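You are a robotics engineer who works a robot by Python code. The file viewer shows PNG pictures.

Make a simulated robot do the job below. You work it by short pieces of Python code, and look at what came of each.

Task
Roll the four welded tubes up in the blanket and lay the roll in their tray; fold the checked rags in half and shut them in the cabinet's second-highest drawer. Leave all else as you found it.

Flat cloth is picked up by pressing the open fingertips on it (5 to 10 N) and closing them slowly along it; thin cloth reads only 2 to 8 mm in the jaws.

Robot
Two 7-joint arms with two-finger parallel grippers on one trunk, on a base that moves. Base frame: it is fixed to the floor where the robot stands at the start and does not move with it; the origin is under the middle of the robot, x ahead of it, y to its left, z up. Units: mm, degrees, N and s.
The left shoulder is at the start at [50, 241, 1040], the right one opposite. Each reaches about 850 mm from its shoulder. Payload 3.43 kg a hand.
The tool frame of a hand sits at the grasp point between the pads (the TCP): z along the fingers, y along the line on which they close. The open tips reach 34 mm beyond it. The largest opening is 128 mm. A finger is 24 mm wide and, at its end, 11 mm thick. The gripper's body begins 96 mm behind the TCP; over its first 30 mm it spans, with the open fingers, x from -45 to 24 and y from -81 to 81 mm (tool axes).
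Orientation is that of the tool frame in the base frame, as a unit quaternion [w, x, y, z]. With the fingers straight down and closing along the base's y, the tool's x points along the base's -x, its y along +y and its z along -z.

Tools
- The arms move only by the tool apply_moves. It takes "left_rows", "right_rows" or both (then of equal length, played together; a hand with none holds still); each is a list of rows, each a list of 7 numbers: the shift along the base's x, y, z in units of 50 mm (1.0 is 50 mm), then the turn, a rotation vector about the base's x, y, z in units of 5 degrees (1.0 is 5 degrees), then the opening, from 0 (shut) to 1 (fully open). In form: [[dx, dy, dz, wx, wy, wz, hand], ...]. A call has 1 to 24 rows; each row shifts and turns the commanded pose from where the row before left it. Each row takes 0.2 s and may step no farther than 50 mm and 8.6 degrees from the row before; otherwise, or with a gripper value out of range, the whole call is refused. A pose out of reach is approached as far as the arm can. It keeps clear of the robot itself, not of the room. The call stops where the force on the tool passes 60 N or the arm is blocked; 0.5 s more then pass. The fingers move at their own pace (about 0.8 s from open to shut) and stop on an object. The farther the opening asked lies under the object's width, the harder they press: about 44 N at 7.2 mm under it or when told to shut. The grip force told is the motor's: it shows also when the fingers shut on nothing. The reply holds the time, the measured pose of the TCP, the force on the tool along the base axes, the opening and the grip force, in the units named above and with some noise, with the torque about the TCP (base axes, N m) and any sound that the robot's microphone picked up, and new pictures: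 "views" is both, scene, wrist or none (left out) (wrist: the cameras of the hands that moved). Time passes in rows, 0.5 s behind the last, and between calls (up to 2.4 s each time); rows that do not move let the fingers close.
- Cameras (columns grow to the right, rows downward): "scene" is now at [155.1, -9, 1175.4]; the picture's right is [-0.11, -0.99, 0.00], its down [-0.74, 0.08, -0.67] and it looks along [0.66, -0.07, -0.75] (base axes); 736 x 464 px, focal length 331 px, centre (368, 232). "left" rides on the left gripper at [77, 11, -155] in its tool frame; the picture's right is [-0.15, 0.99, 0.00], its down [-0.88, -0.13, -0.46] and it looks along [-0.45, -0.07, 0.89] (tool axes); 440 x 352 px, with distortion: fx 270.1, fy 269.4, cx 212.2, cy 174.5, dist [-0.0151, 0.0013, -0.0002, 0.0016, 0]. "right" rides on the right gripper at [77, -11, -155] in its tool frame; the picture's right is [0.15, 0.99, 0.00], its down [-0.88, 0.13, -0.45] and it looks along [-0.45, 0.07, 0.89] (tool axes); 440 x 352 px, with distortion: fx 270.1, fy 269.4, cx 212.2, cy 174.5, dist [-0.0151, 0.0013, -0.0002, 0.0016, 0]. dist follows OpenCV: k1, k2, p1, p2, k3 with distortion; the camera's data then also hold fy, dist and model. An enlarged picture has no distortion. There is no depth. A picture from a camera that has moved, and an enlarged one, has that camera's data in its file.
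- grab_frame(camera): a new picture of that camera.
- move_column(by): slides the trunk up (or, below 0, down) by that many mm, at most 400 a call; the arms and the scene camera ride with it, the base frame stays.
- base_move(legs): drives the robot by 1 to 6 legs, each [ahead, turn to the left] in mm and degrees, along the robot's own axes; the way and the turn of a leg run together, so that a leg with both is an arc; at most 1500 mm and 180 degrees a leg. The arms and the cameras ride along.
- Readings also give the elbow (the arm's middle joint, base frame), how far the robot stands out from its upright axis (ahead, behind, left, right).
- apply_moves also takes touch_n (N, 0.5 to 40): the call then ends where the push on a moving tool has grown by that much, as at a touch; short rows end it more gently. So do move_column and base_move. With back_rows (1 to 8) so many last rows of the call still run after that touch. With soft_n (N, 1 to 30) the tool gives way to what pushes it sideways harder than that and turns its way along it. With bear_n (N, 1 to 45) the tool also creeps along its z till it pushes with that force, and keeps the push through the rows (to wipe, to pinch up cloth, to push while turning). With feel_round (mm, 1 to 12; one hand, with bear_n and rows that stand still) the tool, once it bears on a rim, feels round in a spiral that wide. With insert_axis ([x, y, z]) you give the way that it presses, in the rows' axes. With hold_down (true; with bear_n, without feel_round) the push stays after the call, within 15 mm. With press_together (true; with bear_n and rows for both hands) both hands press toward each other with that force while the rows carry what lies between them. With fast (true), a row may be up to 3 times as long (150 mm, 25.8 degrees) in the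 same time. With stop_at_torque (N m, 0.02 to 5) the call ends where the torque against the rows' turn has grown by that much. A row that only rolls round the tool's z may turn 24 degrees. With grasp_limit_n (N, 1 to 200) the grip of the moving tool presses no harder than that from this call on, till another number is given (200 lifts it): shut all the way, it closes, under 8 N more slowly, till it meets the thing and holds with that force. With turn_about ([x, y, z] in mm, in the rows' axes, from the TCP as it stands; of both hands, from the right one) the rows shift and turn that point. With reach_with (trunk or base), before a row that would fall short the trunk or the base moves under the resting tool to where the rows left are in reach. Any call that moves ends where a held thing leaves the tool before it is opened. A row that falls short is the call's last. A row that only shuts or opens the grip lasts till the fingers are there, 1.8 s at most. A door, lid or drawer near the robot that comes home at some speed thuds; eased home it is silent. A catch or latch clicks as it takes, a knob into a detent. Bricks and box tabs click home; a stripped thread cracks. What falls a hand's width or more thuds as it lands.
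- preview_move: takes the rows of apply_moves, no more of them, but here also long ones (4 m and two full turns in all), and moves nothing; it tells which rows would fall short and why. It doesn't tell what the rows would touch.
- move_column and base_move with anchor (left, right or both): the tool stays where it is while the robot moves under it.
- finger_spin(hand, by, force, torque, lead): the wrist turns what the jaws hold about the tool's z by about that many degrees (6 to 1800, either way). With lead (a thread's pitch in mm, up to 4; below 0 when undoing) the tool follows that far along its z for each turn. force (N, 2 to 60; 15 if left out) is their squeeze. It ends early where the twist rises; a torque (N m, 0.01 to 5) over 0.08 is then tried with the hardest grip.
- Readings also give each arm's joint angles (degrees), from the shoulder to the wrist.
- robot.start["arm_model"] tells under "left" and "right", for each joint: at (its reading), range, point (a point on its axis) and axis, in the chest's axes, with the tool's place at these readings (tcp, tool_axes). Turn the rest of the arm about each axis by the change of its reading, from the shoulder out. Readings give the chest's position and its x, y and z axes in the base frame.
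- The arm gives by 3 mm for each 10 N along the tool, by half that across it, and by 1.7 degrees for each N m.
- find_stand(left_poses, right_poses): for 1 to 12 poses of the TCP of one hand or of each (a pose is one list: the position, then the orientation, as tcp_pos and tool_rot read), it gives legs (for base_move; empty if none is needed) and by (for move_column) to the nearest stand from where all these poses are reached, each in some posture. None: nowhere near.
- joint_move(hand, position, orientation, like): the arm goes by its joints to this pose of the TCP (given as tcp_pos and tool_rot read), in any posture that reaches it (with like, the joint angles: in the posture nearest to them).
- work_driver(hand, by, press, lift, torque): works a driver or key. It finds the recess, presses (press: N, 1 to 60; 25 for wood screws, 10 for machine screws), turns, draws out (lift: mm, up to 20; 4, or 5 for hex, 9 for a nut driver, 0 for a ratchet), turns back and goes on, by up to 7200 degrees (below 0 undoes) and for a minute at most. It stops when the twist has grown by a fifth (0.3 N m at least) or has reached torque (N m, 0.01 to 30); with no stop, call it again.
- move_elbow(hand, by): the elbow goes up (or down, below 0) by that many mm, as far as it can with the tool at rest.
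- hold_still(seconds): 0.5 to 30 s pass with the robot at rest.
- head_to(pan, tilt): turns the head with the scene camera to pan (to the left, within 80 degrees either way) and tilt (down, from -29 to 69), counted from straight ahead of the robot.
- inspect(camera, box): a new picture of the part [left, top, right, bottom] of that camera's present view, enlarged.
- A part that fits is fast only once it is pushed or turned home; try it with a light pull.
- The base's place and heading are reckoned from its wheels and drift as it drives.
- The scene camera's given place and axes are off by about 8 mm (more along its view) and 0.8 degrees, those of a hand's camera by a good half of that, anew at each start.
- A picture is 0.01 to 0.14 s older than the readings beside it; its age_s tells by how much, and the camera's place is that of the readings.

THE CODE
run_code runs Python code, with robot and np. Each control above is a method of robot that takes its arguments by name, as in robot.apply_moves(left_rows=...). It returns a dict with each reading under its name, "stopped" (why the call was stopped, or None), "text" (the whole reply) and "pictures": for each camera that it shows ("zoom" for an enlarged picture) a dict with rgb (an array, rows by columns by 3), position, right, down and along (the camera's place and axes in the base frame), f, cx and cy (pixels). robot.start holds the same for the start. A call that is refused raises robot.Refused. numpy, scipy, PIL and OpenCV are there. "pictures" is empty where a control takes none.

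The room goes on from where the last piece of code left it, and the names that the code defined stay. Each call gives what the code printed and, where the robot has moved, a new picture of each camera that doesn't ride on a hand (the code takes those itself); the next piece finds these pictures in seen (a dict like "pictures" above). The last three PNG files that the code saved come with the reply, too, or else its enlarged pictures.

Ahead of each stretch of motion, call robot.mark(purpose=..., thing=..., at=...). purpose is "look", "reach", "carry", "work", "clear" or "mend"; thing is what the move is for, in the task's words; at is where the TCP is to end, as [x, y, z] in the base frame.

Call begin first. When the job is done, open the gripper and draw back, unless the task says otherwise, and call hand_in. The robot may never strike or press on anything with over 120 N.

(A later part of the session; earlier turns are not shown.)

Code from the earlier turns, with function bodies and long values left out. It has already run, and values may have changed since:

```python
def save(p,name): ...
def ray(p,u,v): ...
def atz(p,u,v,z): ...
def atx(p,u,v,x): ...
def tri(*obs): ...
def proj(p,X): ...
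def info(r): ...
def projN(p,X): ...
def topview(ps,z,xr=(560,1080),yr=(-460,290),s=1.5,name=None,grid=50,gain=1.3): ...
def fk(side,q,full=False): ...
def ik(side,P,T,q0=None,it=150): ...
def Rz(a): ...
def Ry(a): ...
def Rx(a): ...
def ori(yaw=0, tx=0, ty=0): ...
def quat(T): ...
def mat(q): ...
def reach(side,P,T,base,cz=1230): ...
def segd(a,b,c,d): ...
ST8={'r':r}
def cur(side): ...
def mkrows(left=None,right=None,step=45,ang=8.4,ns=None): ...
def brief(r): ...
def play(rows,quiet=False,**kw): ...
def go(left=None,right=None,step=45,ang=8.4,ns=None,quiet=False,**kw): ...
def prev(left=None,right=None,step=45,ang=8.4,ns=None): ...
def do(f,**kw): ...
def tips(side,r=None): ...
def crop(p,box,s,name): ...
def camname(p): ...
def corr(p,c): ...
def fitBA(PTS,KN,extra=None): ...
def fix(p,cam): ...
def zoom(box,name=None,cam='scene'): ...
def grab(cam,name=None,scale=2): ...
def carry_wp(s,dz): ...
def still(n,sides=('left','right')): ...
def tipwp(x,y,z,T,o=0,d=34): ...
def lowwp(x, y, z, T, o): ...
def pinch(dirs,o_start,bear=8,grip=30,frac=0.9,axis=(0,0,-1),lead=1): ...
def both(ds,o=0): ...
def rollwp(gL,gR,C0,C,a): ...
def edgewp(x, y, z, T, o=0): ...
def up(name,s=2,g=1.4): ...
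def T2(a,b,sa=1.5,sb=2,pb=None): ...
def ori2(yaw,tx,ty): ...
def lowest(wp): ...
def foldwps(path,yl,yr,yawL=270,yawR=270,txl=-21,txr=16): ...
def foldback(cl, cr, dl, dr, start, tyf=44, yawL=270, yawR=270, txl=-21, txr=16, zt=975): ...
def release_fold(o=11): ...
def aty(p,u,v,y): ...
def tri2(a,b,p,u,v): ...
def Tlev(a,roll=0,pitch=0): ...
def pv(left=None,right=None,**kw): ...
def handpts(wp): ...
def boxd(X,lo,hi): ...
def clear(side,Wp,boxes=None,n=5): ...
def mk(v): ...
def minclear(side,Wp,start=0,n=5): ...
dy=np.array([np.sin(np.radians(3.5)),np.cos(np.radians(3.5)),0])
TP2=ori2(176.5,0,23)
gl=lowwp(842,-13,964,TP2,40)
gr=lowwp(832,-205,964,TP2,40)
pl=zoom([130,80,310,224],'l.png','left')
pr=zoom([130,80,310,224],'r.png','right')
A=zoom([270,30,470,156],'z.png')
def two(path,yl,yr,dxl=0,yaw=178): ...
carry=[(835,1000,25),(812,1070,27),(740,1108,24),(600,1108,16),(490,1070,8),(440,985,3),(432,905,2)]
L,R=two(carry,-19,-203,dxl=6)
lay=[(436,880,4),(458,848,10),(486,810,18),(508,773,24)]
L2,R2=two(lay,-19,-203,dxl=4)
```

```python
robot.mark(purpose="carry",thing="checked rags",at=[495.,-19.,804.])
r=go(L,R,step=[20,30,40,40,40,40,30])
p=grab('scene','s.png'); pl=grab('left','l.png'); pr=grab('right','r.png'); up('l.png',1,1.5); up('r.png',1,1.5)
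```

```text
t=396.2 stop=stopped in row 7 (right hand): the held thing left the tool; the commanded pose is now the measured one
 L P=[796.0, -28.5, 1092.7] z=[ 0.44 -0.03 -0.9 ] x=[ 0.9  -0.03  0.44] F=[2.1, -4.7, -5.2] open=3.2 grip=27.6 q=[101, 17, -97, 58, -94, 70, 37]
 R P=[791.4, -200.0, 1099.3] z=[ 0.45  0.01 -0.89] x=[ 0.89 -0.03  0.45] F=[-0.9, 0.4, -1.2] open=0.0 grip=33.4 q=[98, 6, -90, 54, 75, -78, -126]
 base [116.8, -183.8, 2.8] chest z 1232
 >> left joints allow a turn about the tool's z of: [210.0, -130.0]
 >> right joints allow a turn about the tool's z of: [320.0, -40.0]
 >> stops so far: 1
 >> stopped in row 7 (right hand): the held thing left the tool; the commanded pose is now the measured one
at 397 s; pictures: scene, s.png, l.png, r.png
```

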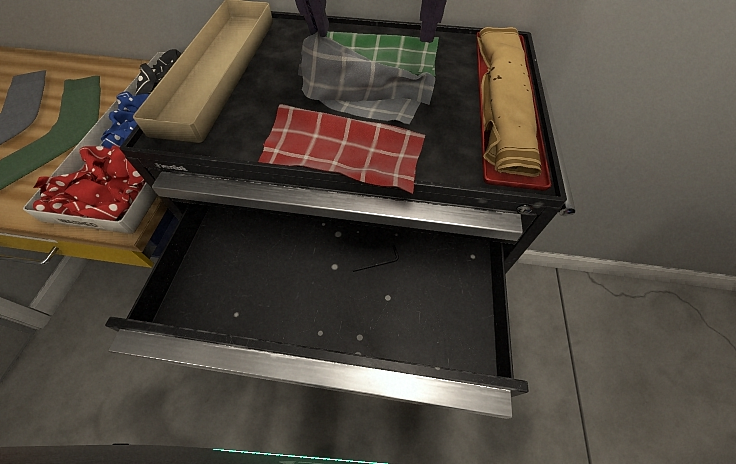

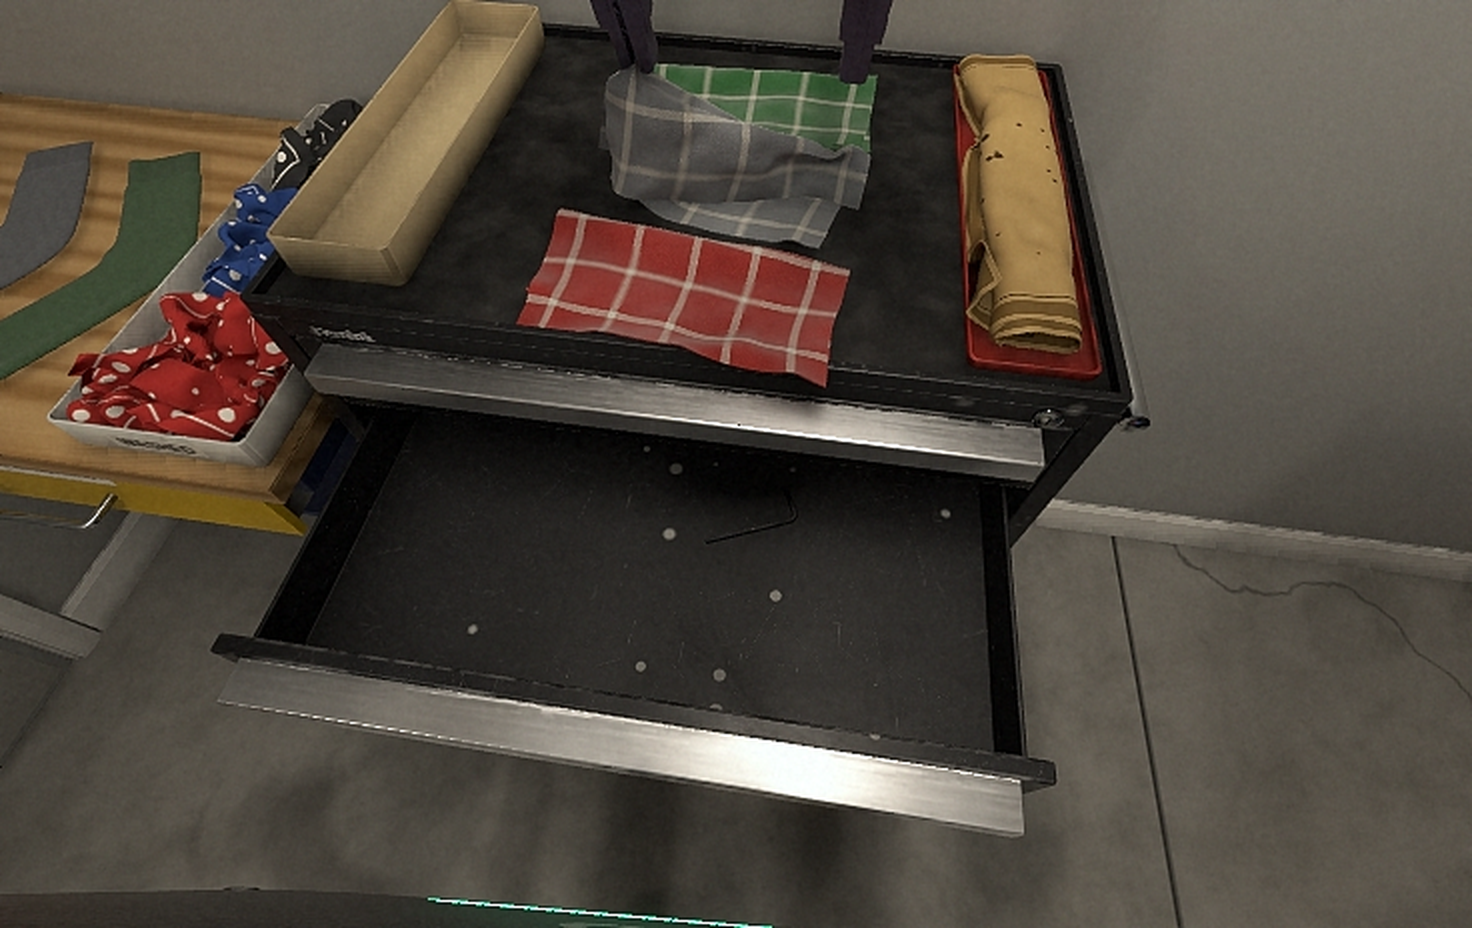

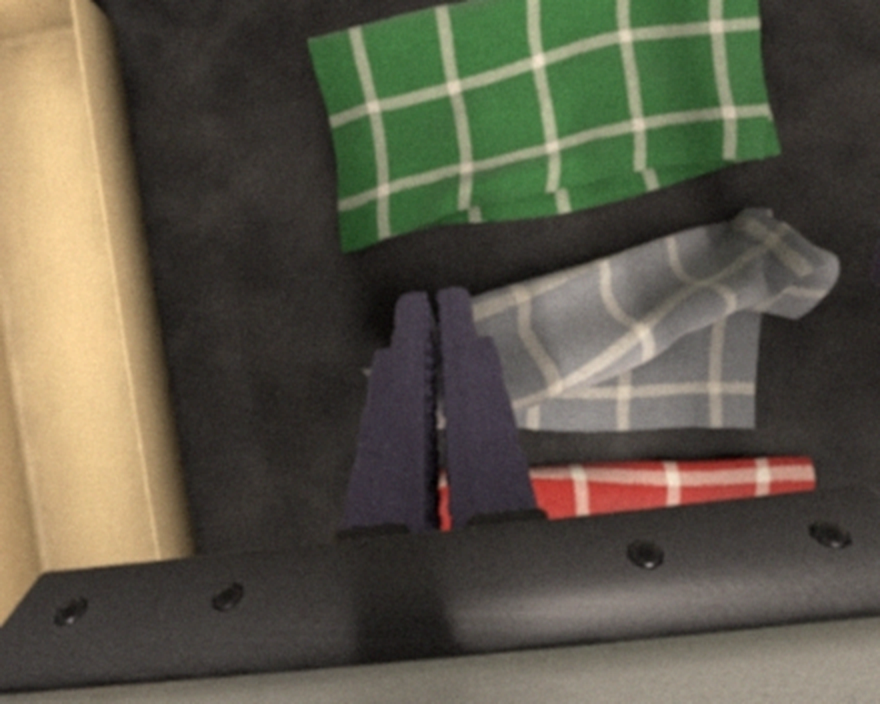

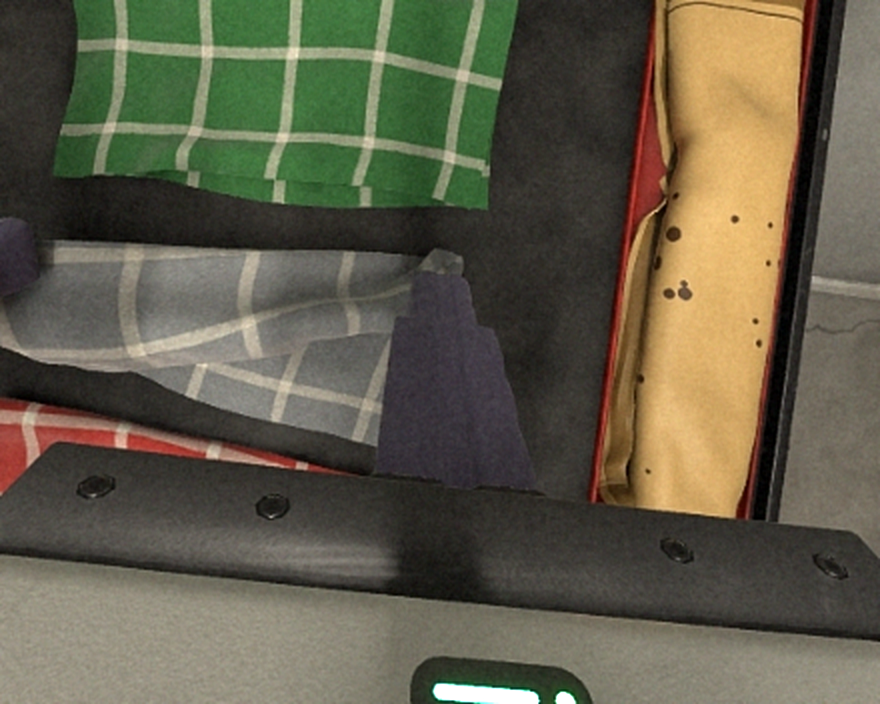

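```python
A=zoom([280,10,460,130],'z.png'); up('z.png',2,1.6)
pl=zoom([230,80,440,240],'l.png','left'); up('l.png',2,1.4)
pr=zoom([20,90,250,260],'r.png','right'); up('r.png',2,1.4)
```

```text
at 397 s; pictures: z.png, l.png, r.png
```

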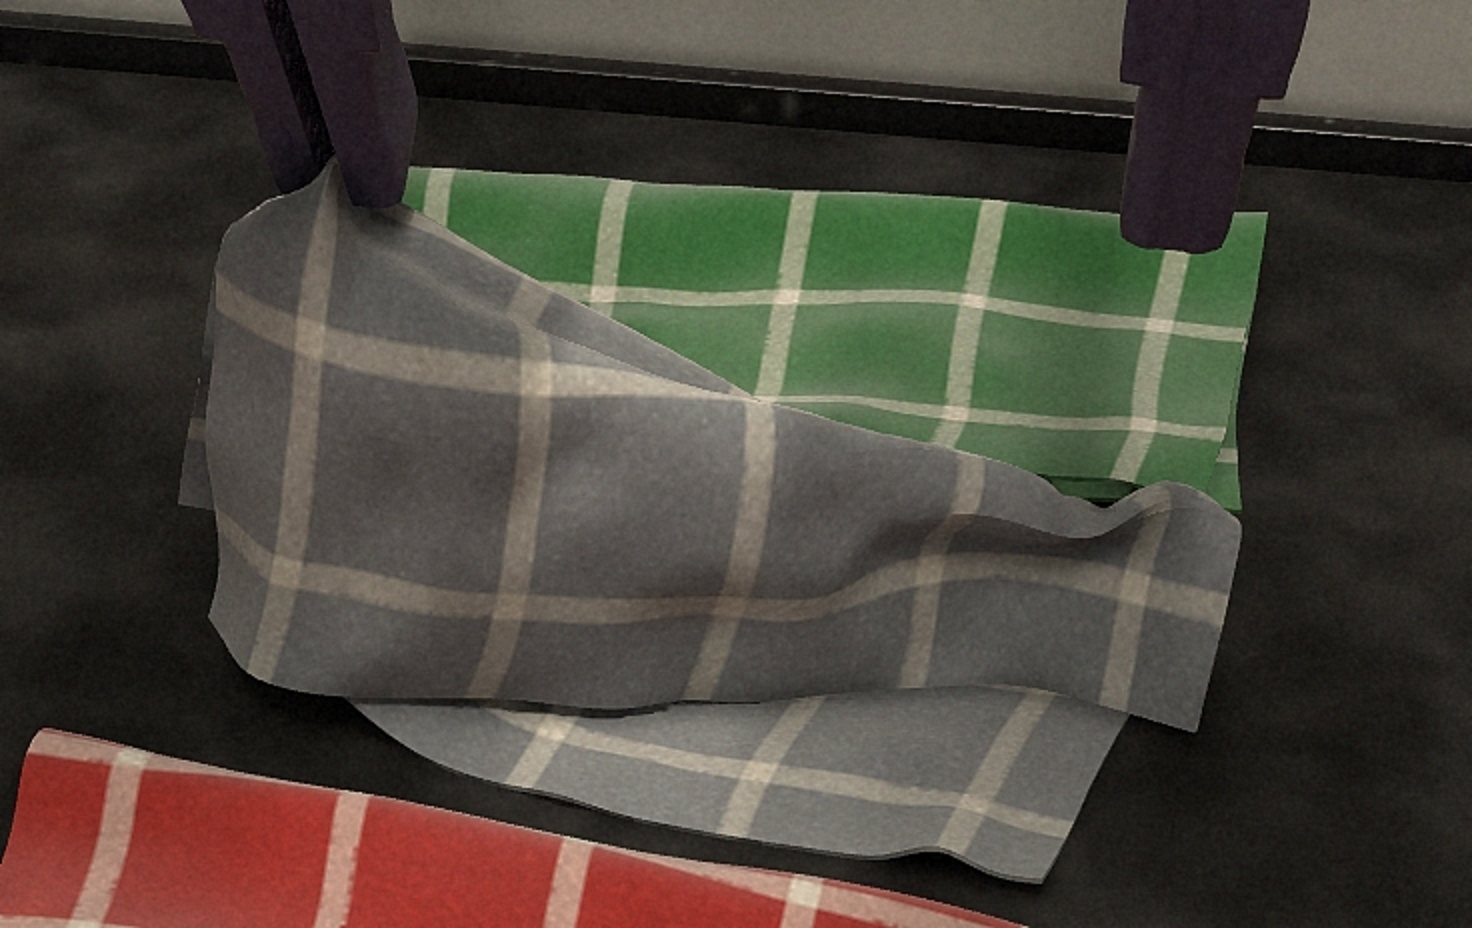

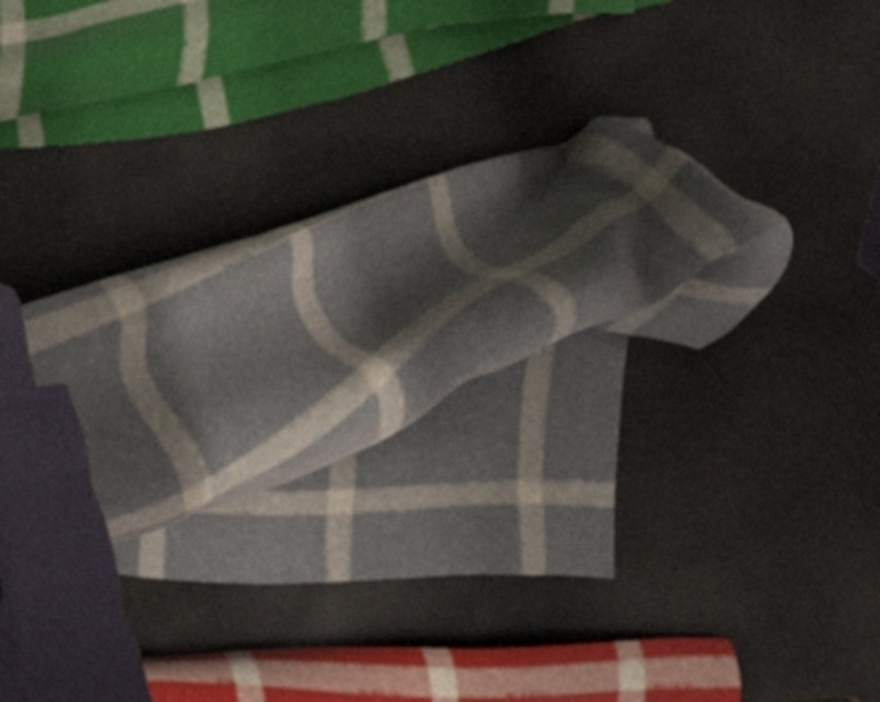

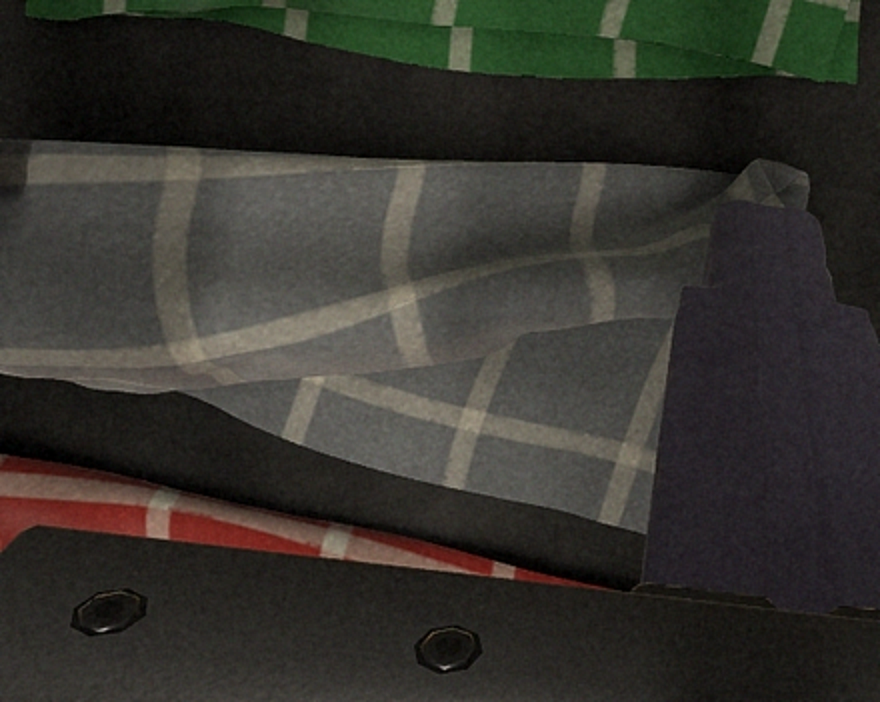

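```python
WL=[tipwp(808,-45,1120,ori2(172,-3,25),0),tipwp(790,-62,1200,ori2(140,-12,22),0),tipwp(770,-45,1262,ori2(110,-20,18),0),tipwp(755,-25,1285,ori2(90,-25,15),0)]
WR=[tipwp(800,-250,1080,ori2(165,12,25),10),tipwp(785,-262,1095,ori2(135,30,22),24),tipwp(768,-245,1100,ori2(108,44,18),34),tipwp(758,-225,1100,ori2(90,52,14),36)]
print(len(mkrows(WL,WR,30)['left']),pv(WL,WR,step=30)); clear('right',WR)
```

```text
15 every row is in reach
[ 800. -250. 1080.] {}
[ 785. -262. 1095.] {}
[ 768. -245. 1100.] {}
[ 758. -225. 1100.] {}
at 397 s; pictures: scene
```

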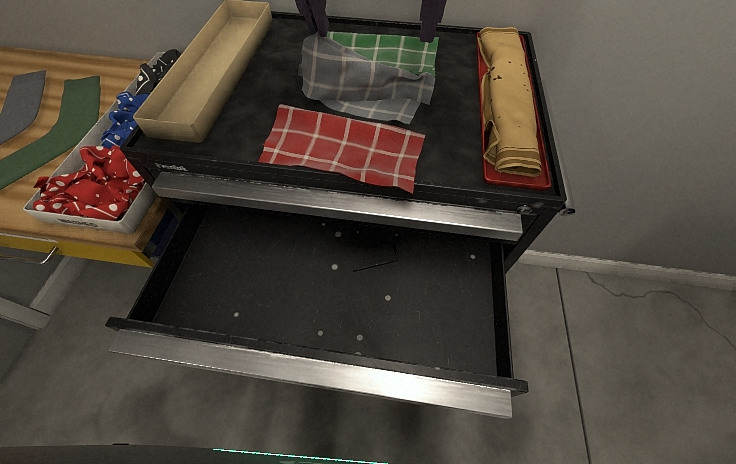

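```python
robot.mark(purpose="mend",thing="checked rags",at=[float(x) for x in WR[-1][0]])
r=go(WL,WR,step=24,grasp_limit_n=200)
```

```text
t=400.6 stop=stopped in row 11 (left hand): the force on the tool passed its limit at 62 N (the readings are from after the stop); the commanded pose is now the measured one
 L P=[779.8, -74.7, 1203.1] z=[ 0.33 -0.27 -0.9 ] x=[ 0.57 -0.7   0.42] F=[4.4, -8.8, -16.0] open=0.2 grip=44.7 q=[107, 11, -85, 42, -80, 82, -19]
 R P=[773.1, -281.9, 1126.4] z=[ 0.3   0.54 -0.79] x=[ 0.75 -0.65 -0.16] F=[-1.1, 0.7, -0.6] open=32.1 grip=0.1 q=[89, 32, -71, 66, 97, -71, -101]
 base [116.8, -183.9, 2.8] chest z 1232
 >> left joints allow a turn about the tool's z of: [150.0, -190.0]
 >> right joints allow a turn about the tool's z of: [270.0, -70.0]
 >> stops so far: 2, the hardest at 62 N
 >> stopped in row 11 (left hand): the force on the tool passed its limit at 62 N (the readings are from after the stop); the commanded pose is now the measured one
at 401 s; hardest force stop 62 N; pictures: scene
```

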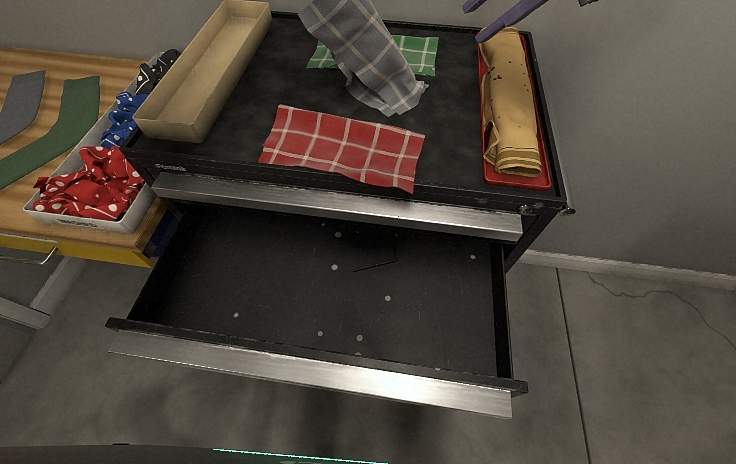

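```python
A=zoom([280,0,460,130],'z.png'); up('z.png',2,1.6)
pl=grab('left','l.png'); up('l.png',1,1.4)
pr=grab('right','r.png'); up('r.png',1,1.6)
```

```text
at 403 s; pictures: z.png, l.png, r.png
```

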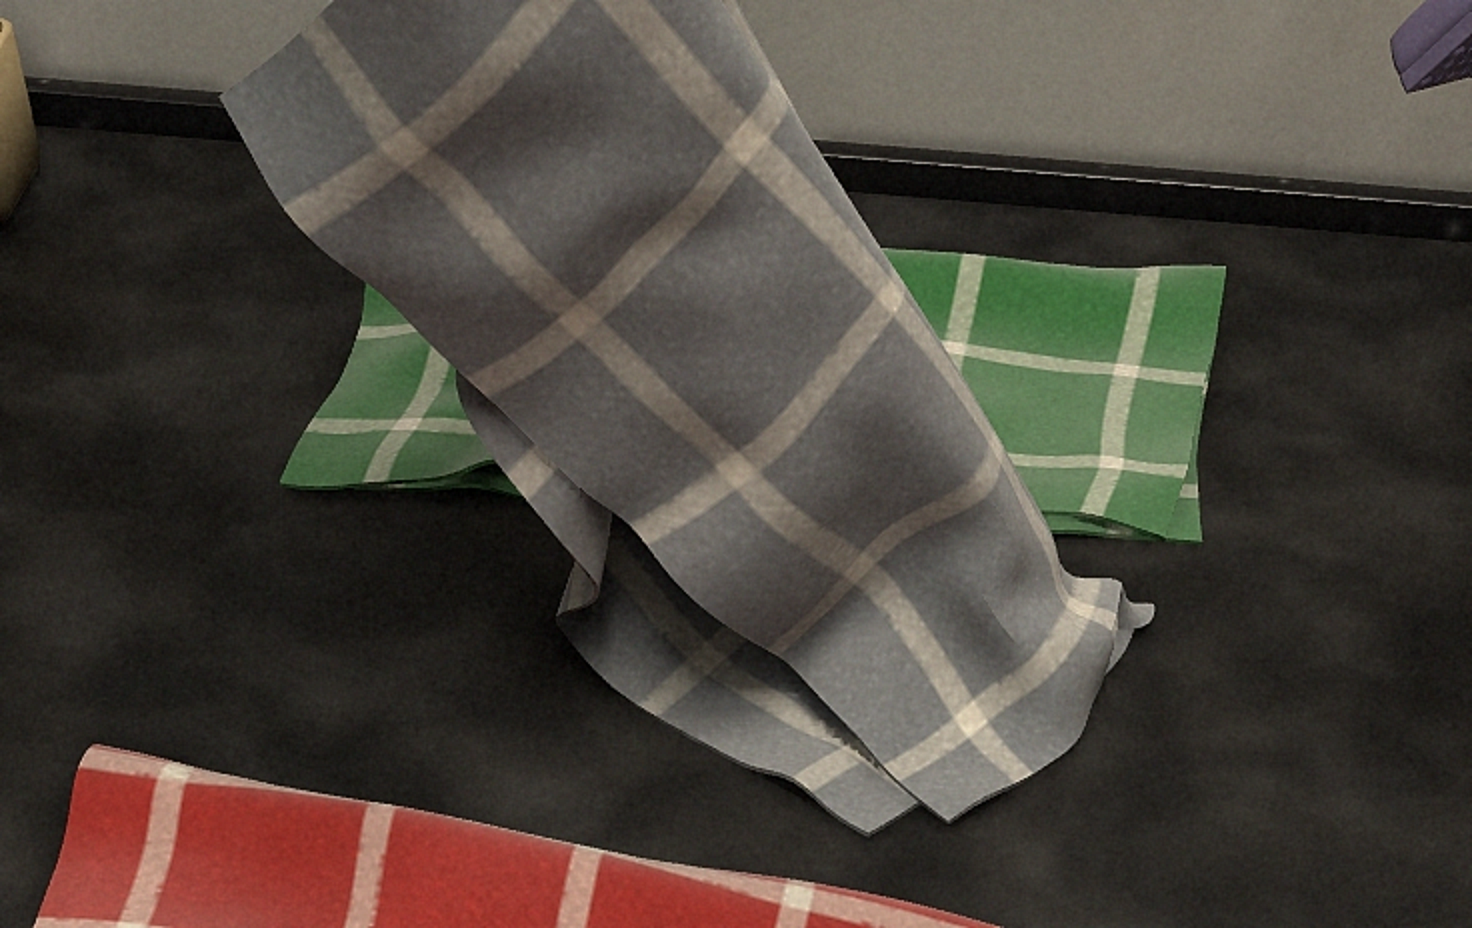

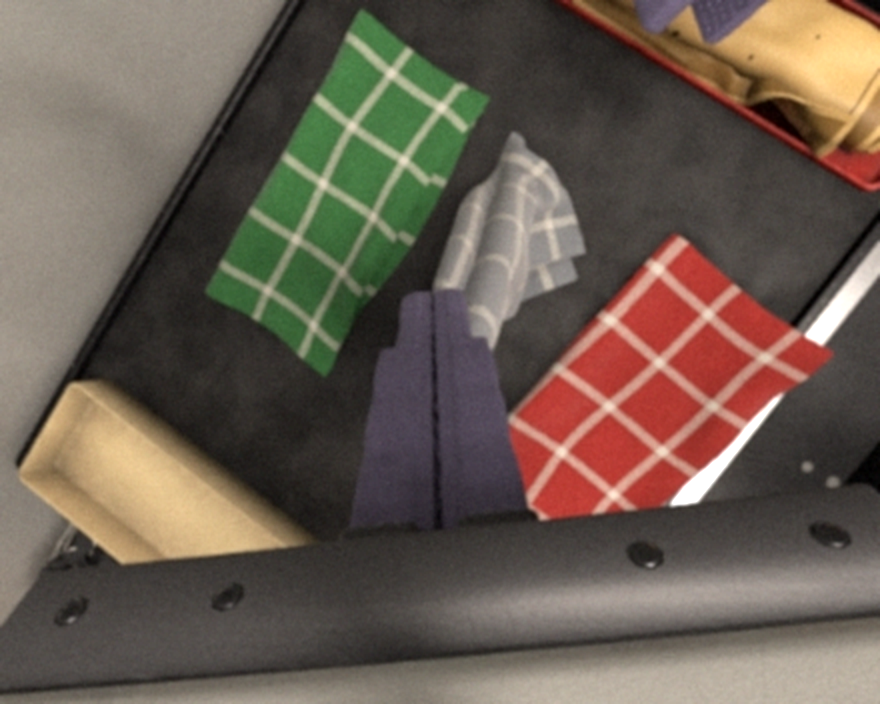

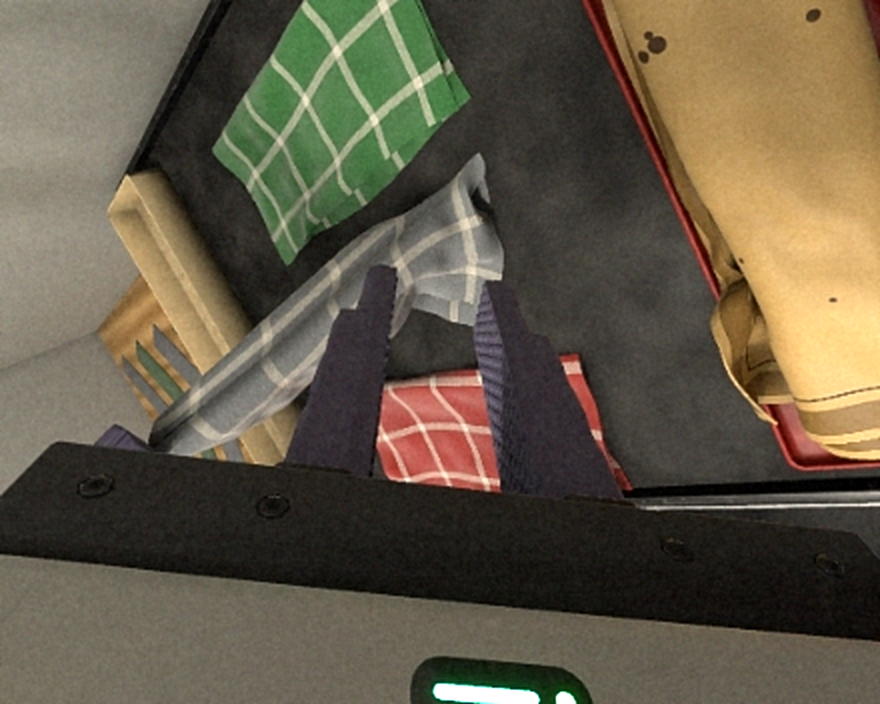

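```python
A=zoom([400,65,450,100],'z.png'); up('z.png',2,2.0)
pl=zoom([235,55,285,95],'l.png','left'); up('l.png',2,1.6)
pr=zoom([210,65,270,113],'r.png','right'); up('r.png',2,1.8)
print(robot.hold_still(seconds=0.5)['text'][:900]) if False else None
```

```text
at 403 s; pictures: z.png, l.png, r.png
```

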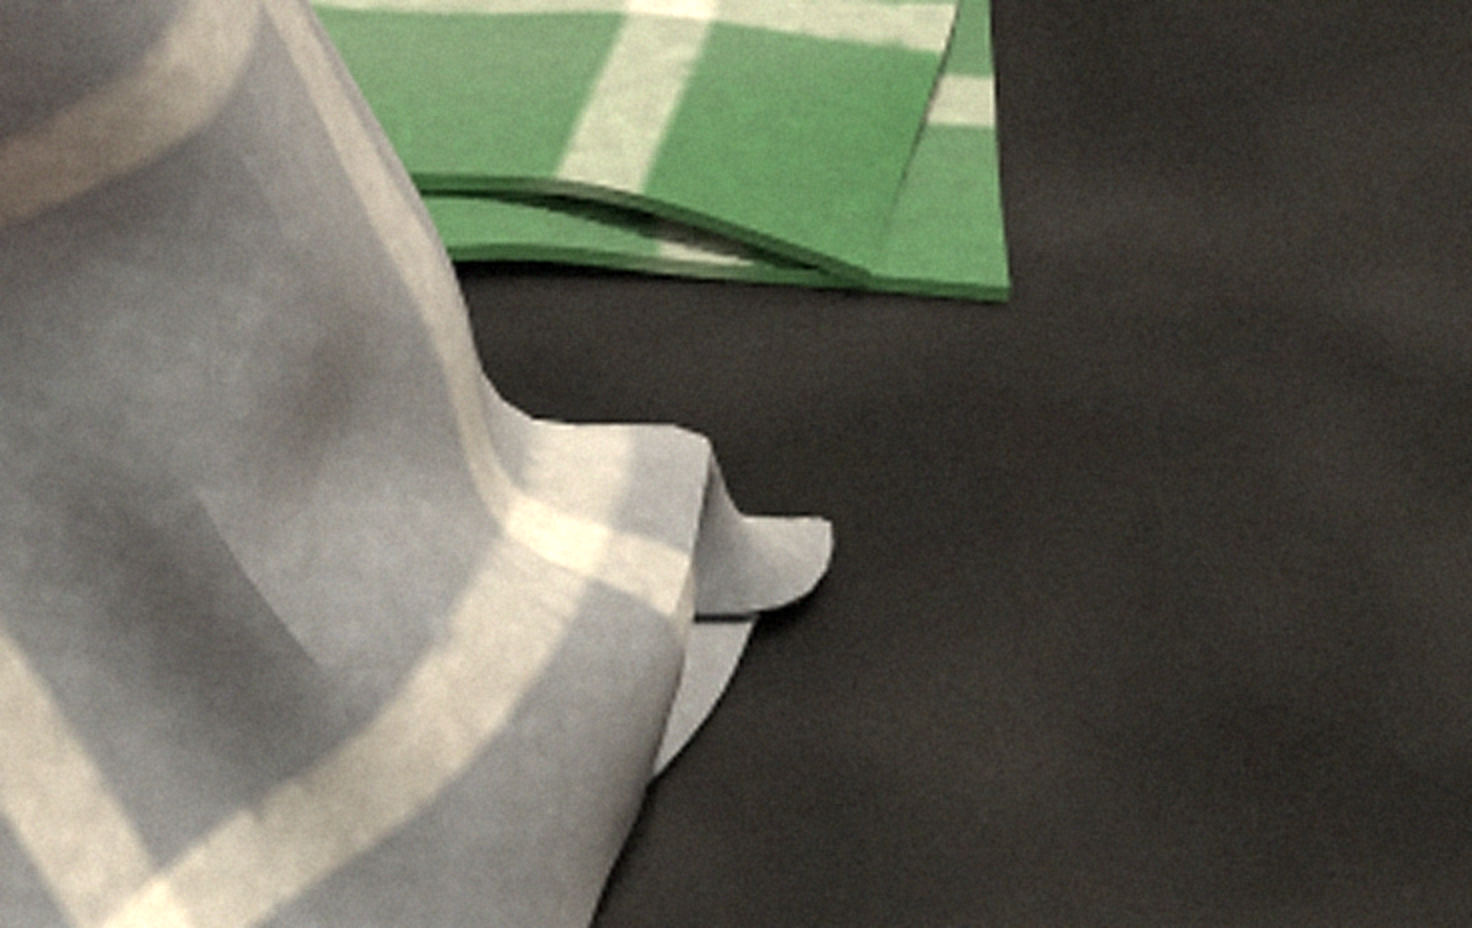

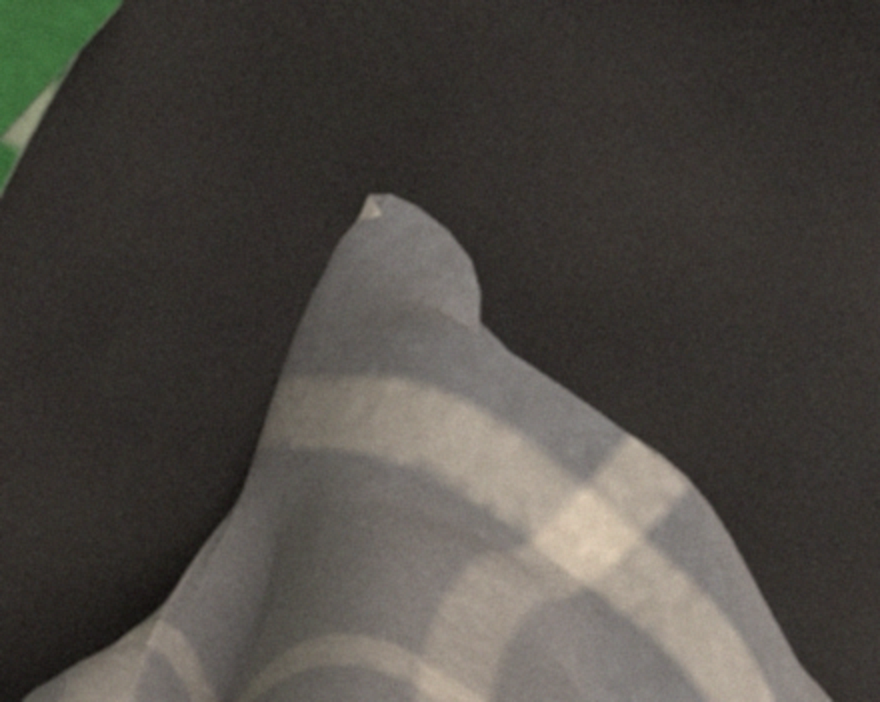

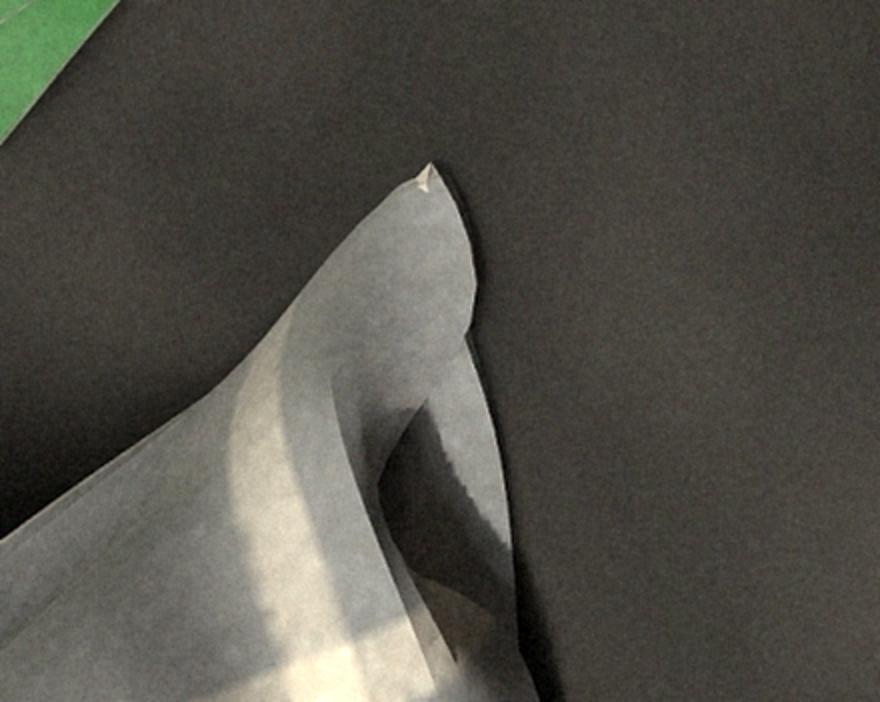

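```python
print('tip',tri((pl,372/2,205/2),(pr,427/2,178/2)),tri((A,828/2,522/2),(pr,430/2,167/2)))
print('kink',tri((pl,245/2,490/2),(pr,215/2,385/2)))
print('stripe at fold',tri((pl,275/2,410/2),(pr,280/2,325/2)))
P,T,_=cur('left'); G=P+28*T[:,2]; F=np.array([4.4,-8.8,-16.0]); print('grip',np.round(G),'force line hits top at',np.round(G+F*(961-G[2])/F[2]))
print(ST8['r']['text'])
pr2=zoom([150,80,250,160],'r.png','right'); up('r.png',2,2.0)
pl2=zoom([200,70,290,170],'l.png','left'); up('l.png',2,1.7)
```

```text
tip (array([ 842.829, -217.444,  960.127]), [0.6, 0.6]) (array([ 843.615, -218.626,  958.944]), [1.2, 1.2])
kink (array([ 838.31 , -190.9  ,  963.782]), [0.8, 0.8])
stripe at fold (array([ 839.928, -198.376,  961.571]), [0.5, 0.5])
grip [ 789.  -82. 1178.] force line hits top at [ 849. -202.  961.]
time: 400.6
left_tcp_pos: [779.8, -74.7, 1203.1]
left_tool_rot: [0.055, 0.885, -0.41, 0.214]
left_force: [4.4, -8.8, -16.0]
left_moment: [-0.34, 0.02, 0.04]
left_opening: 0.2
left_grasp_force: 44.7
left_joint angles: [107.0, 11.3, -85.0, 42.7, -80.5, 82.4, -19.5]
left_elbow: [441.0, 116.0, 1324.0]
right_tcp_pos: [773.1, -281.9, 1126.4]
right_tool_rot: [-0.321, 0.878, -0.353, 0.04]
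right_force: [-1.1, 0.7, -0.6]
right_moment: [0.08, -0.31, -0.06]
right_opening: 32.1
right_grasp_force: 0.1
right_joint angles: [89.1, 32.7, -71.5, 66.5, 97.8, -71.8, -101.0]
right_elbow: [454.0, -559.0, 1234.0]
left joints allow a turn about the tool's z of: [150.0, -190.0]
right joints allow a turn about the tool's z of: [270.0, -70.0]
trunk travel left (down, up): [-401.0, 0.0]
robot x, y, heading: [116.8, -183.9, 2.8]
stands out: [700.0, 280.0, 340.0, 460.0]
chest position: [115.0, -185.1, 1232.3]
chest axes: [[0.9986, 0.0528, -0.0024], [-0.0528, 0.9986, 0.0011], [0.0025, -0.001, 1.0]]
head pan, tilt: [3.9, 57.9]
stops so far: 2, the hardest at 62 N
stopped in row 11 (left hand): the force on the tool passed its limit at 62 N (the readings are from after the stop); the commanded pose is now the measured one
at 403 s; pictures: r.png, l.png
```

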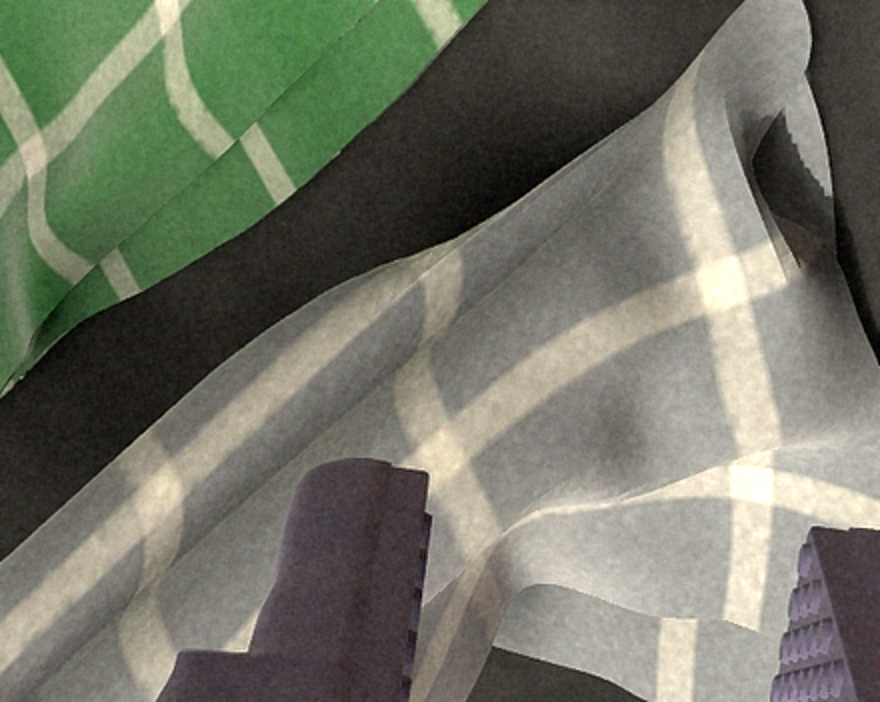

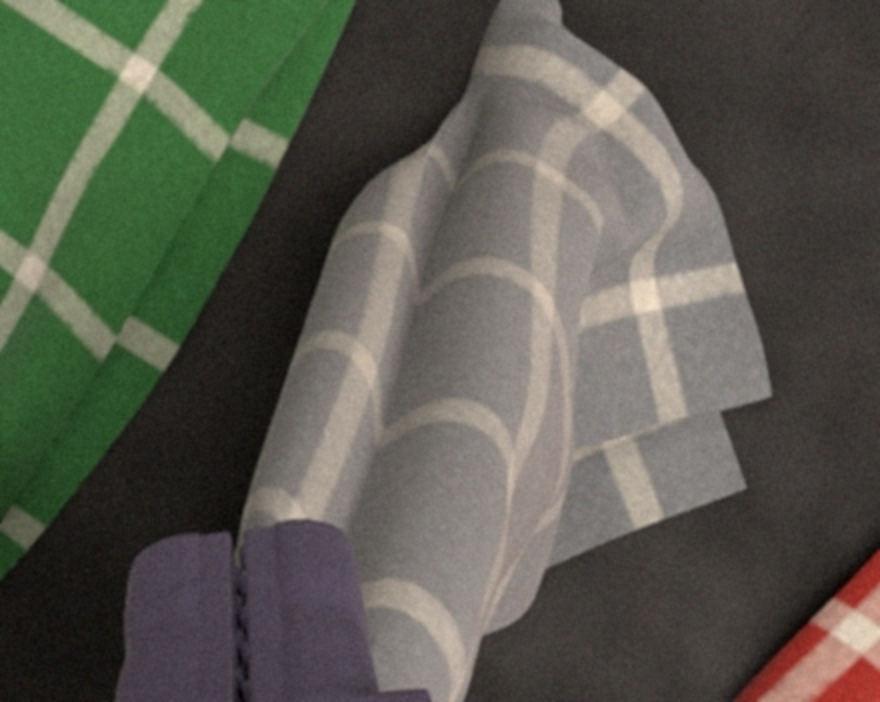

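```python
S=np.array([835,-198,960.])
WL=[tipwp(793,-80,1150,ori2(130,-15,21),0),tipwp(798,-25,1100,ori2(145,-14,22),0),tipwp(803,15,1040,ori2(160,-12,24),0),tipwp(806,28,990,ori2(172,-10,25),0)]
for w in WL: print(round(np.linalg.norm(w[0]+28*w[1][:,2]-S)))
print(pv(WL,None,step=25))
robot.mark(purpose="mend",thing="checked rags",at=[float(x) for x in WL[-1][0]])
r=go(WL,None,step=25)
A=zoom([270,10,470,136],'z.png'); up('z.png',2,1.6)
pr=zoom([210,65,270,113],'r.png','right'); up('r.png',2,1.8)
```

```text
233
230
233
232
every row is in reach
t=405.5 stop=None
 L P=[790.2, 39.0, 1031.2] z=[ 0.42 -0.16 -0.89] x=[ 0.89 -0.14  0.44] F=[-1.4, 0.1, -0.6] open=0.0 grip=33.9 q=[92, 29, -92, 62, -92, 63, 20]
 R P=[771.5, -281.1, 1128.6] z=[ 0.3   0.53 -0.79] x=[ 0.75 -0.65 -0.15] F=[-1.7, 0.9, -1.4] open=32.1 grip=0.1 q=[89, 32, -71, 66, 97, -71, -101]
 base [116.8, -183.9, 2.8] chest z 1232
 >> left joints allow a turn about the tool's z of: [190.0, -150.0]
 >> stops so far: 2, the hardest at 62 N
at 406 s; pictures: scene, z.png, r.png
```

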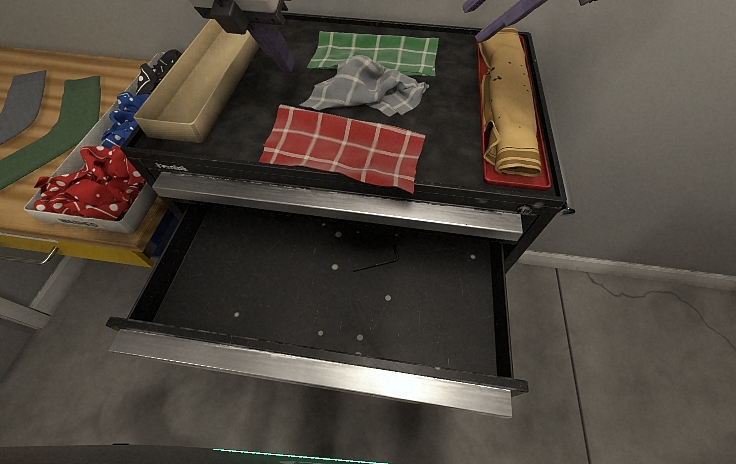

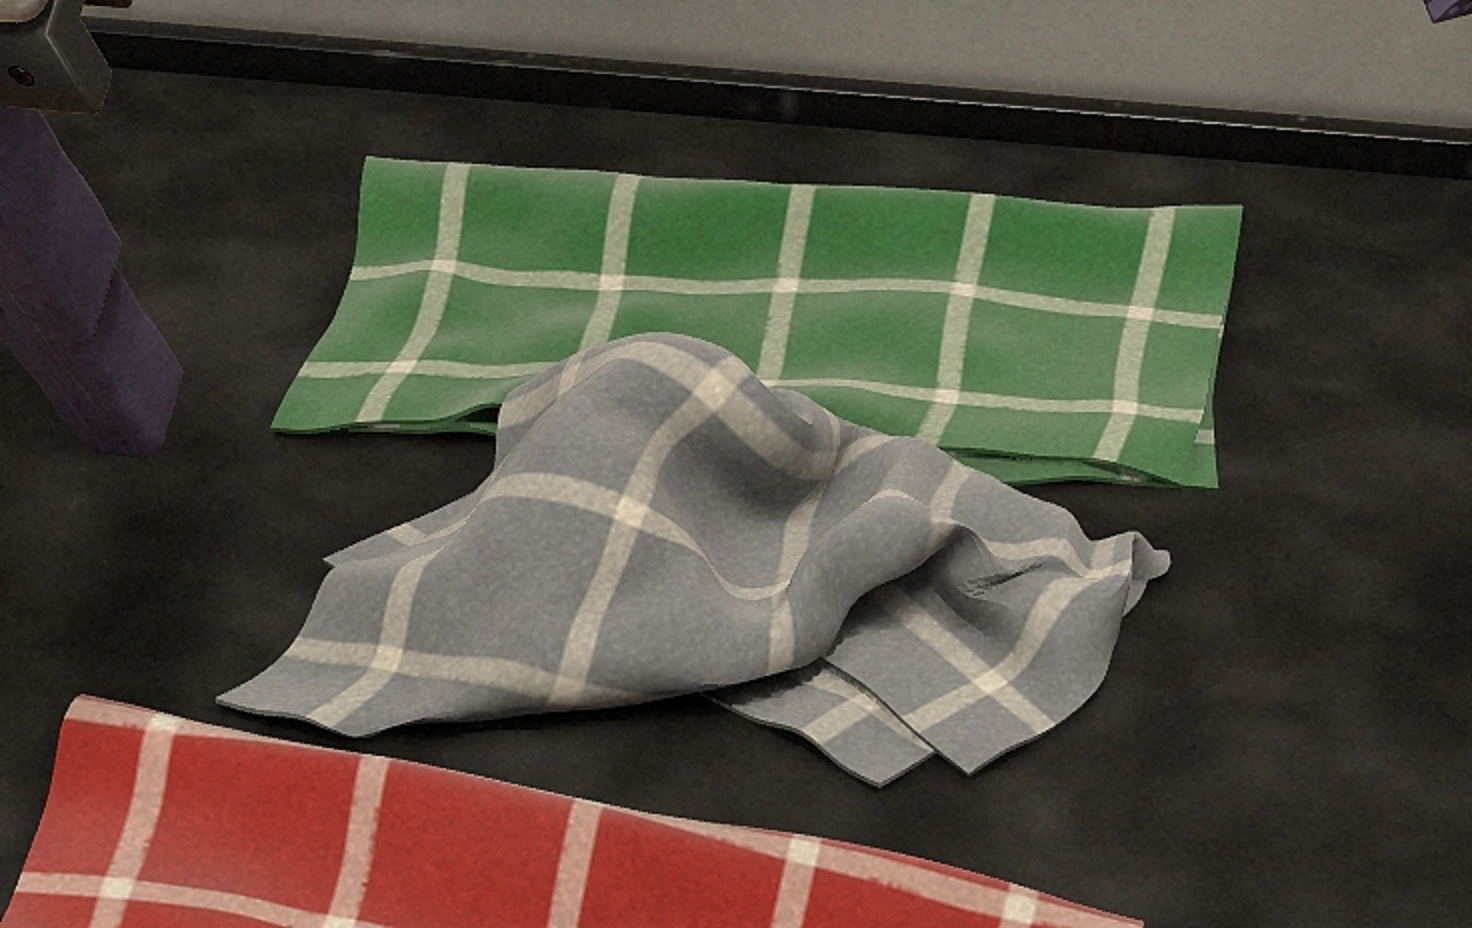

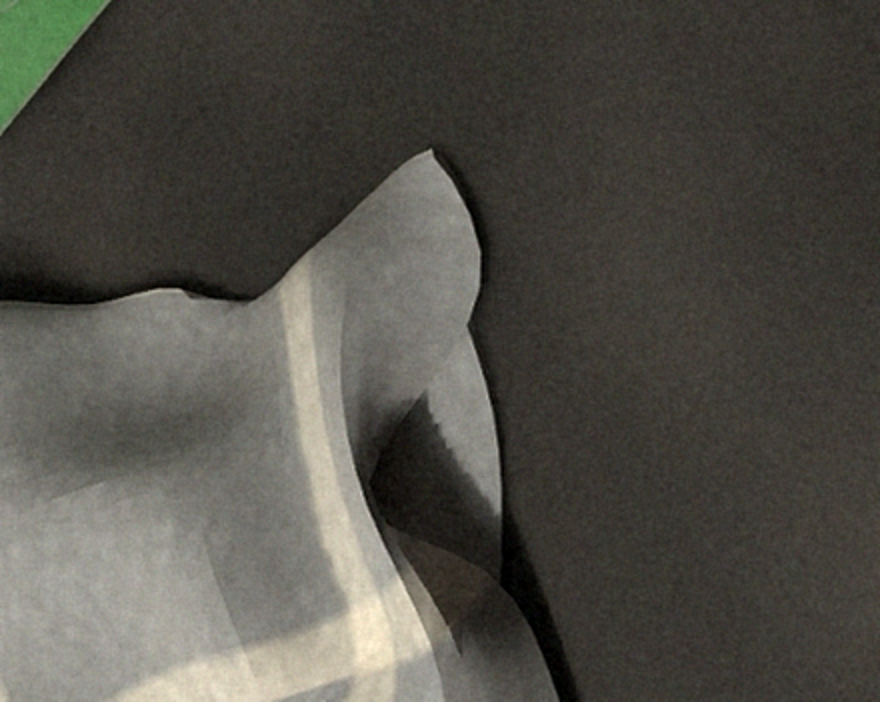

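```python
pr=zoom([130,60,290,188],'r.png','right'); up('r.png',2,1.7)
pl=grab('left','l.png'); up('l.png',1,1.4)
A=zoom([350,55,450,125],'z.png'); up('z.png',2,1.7)
```

```text
at 406 s; pictures: r.png, l.png, z.png
```

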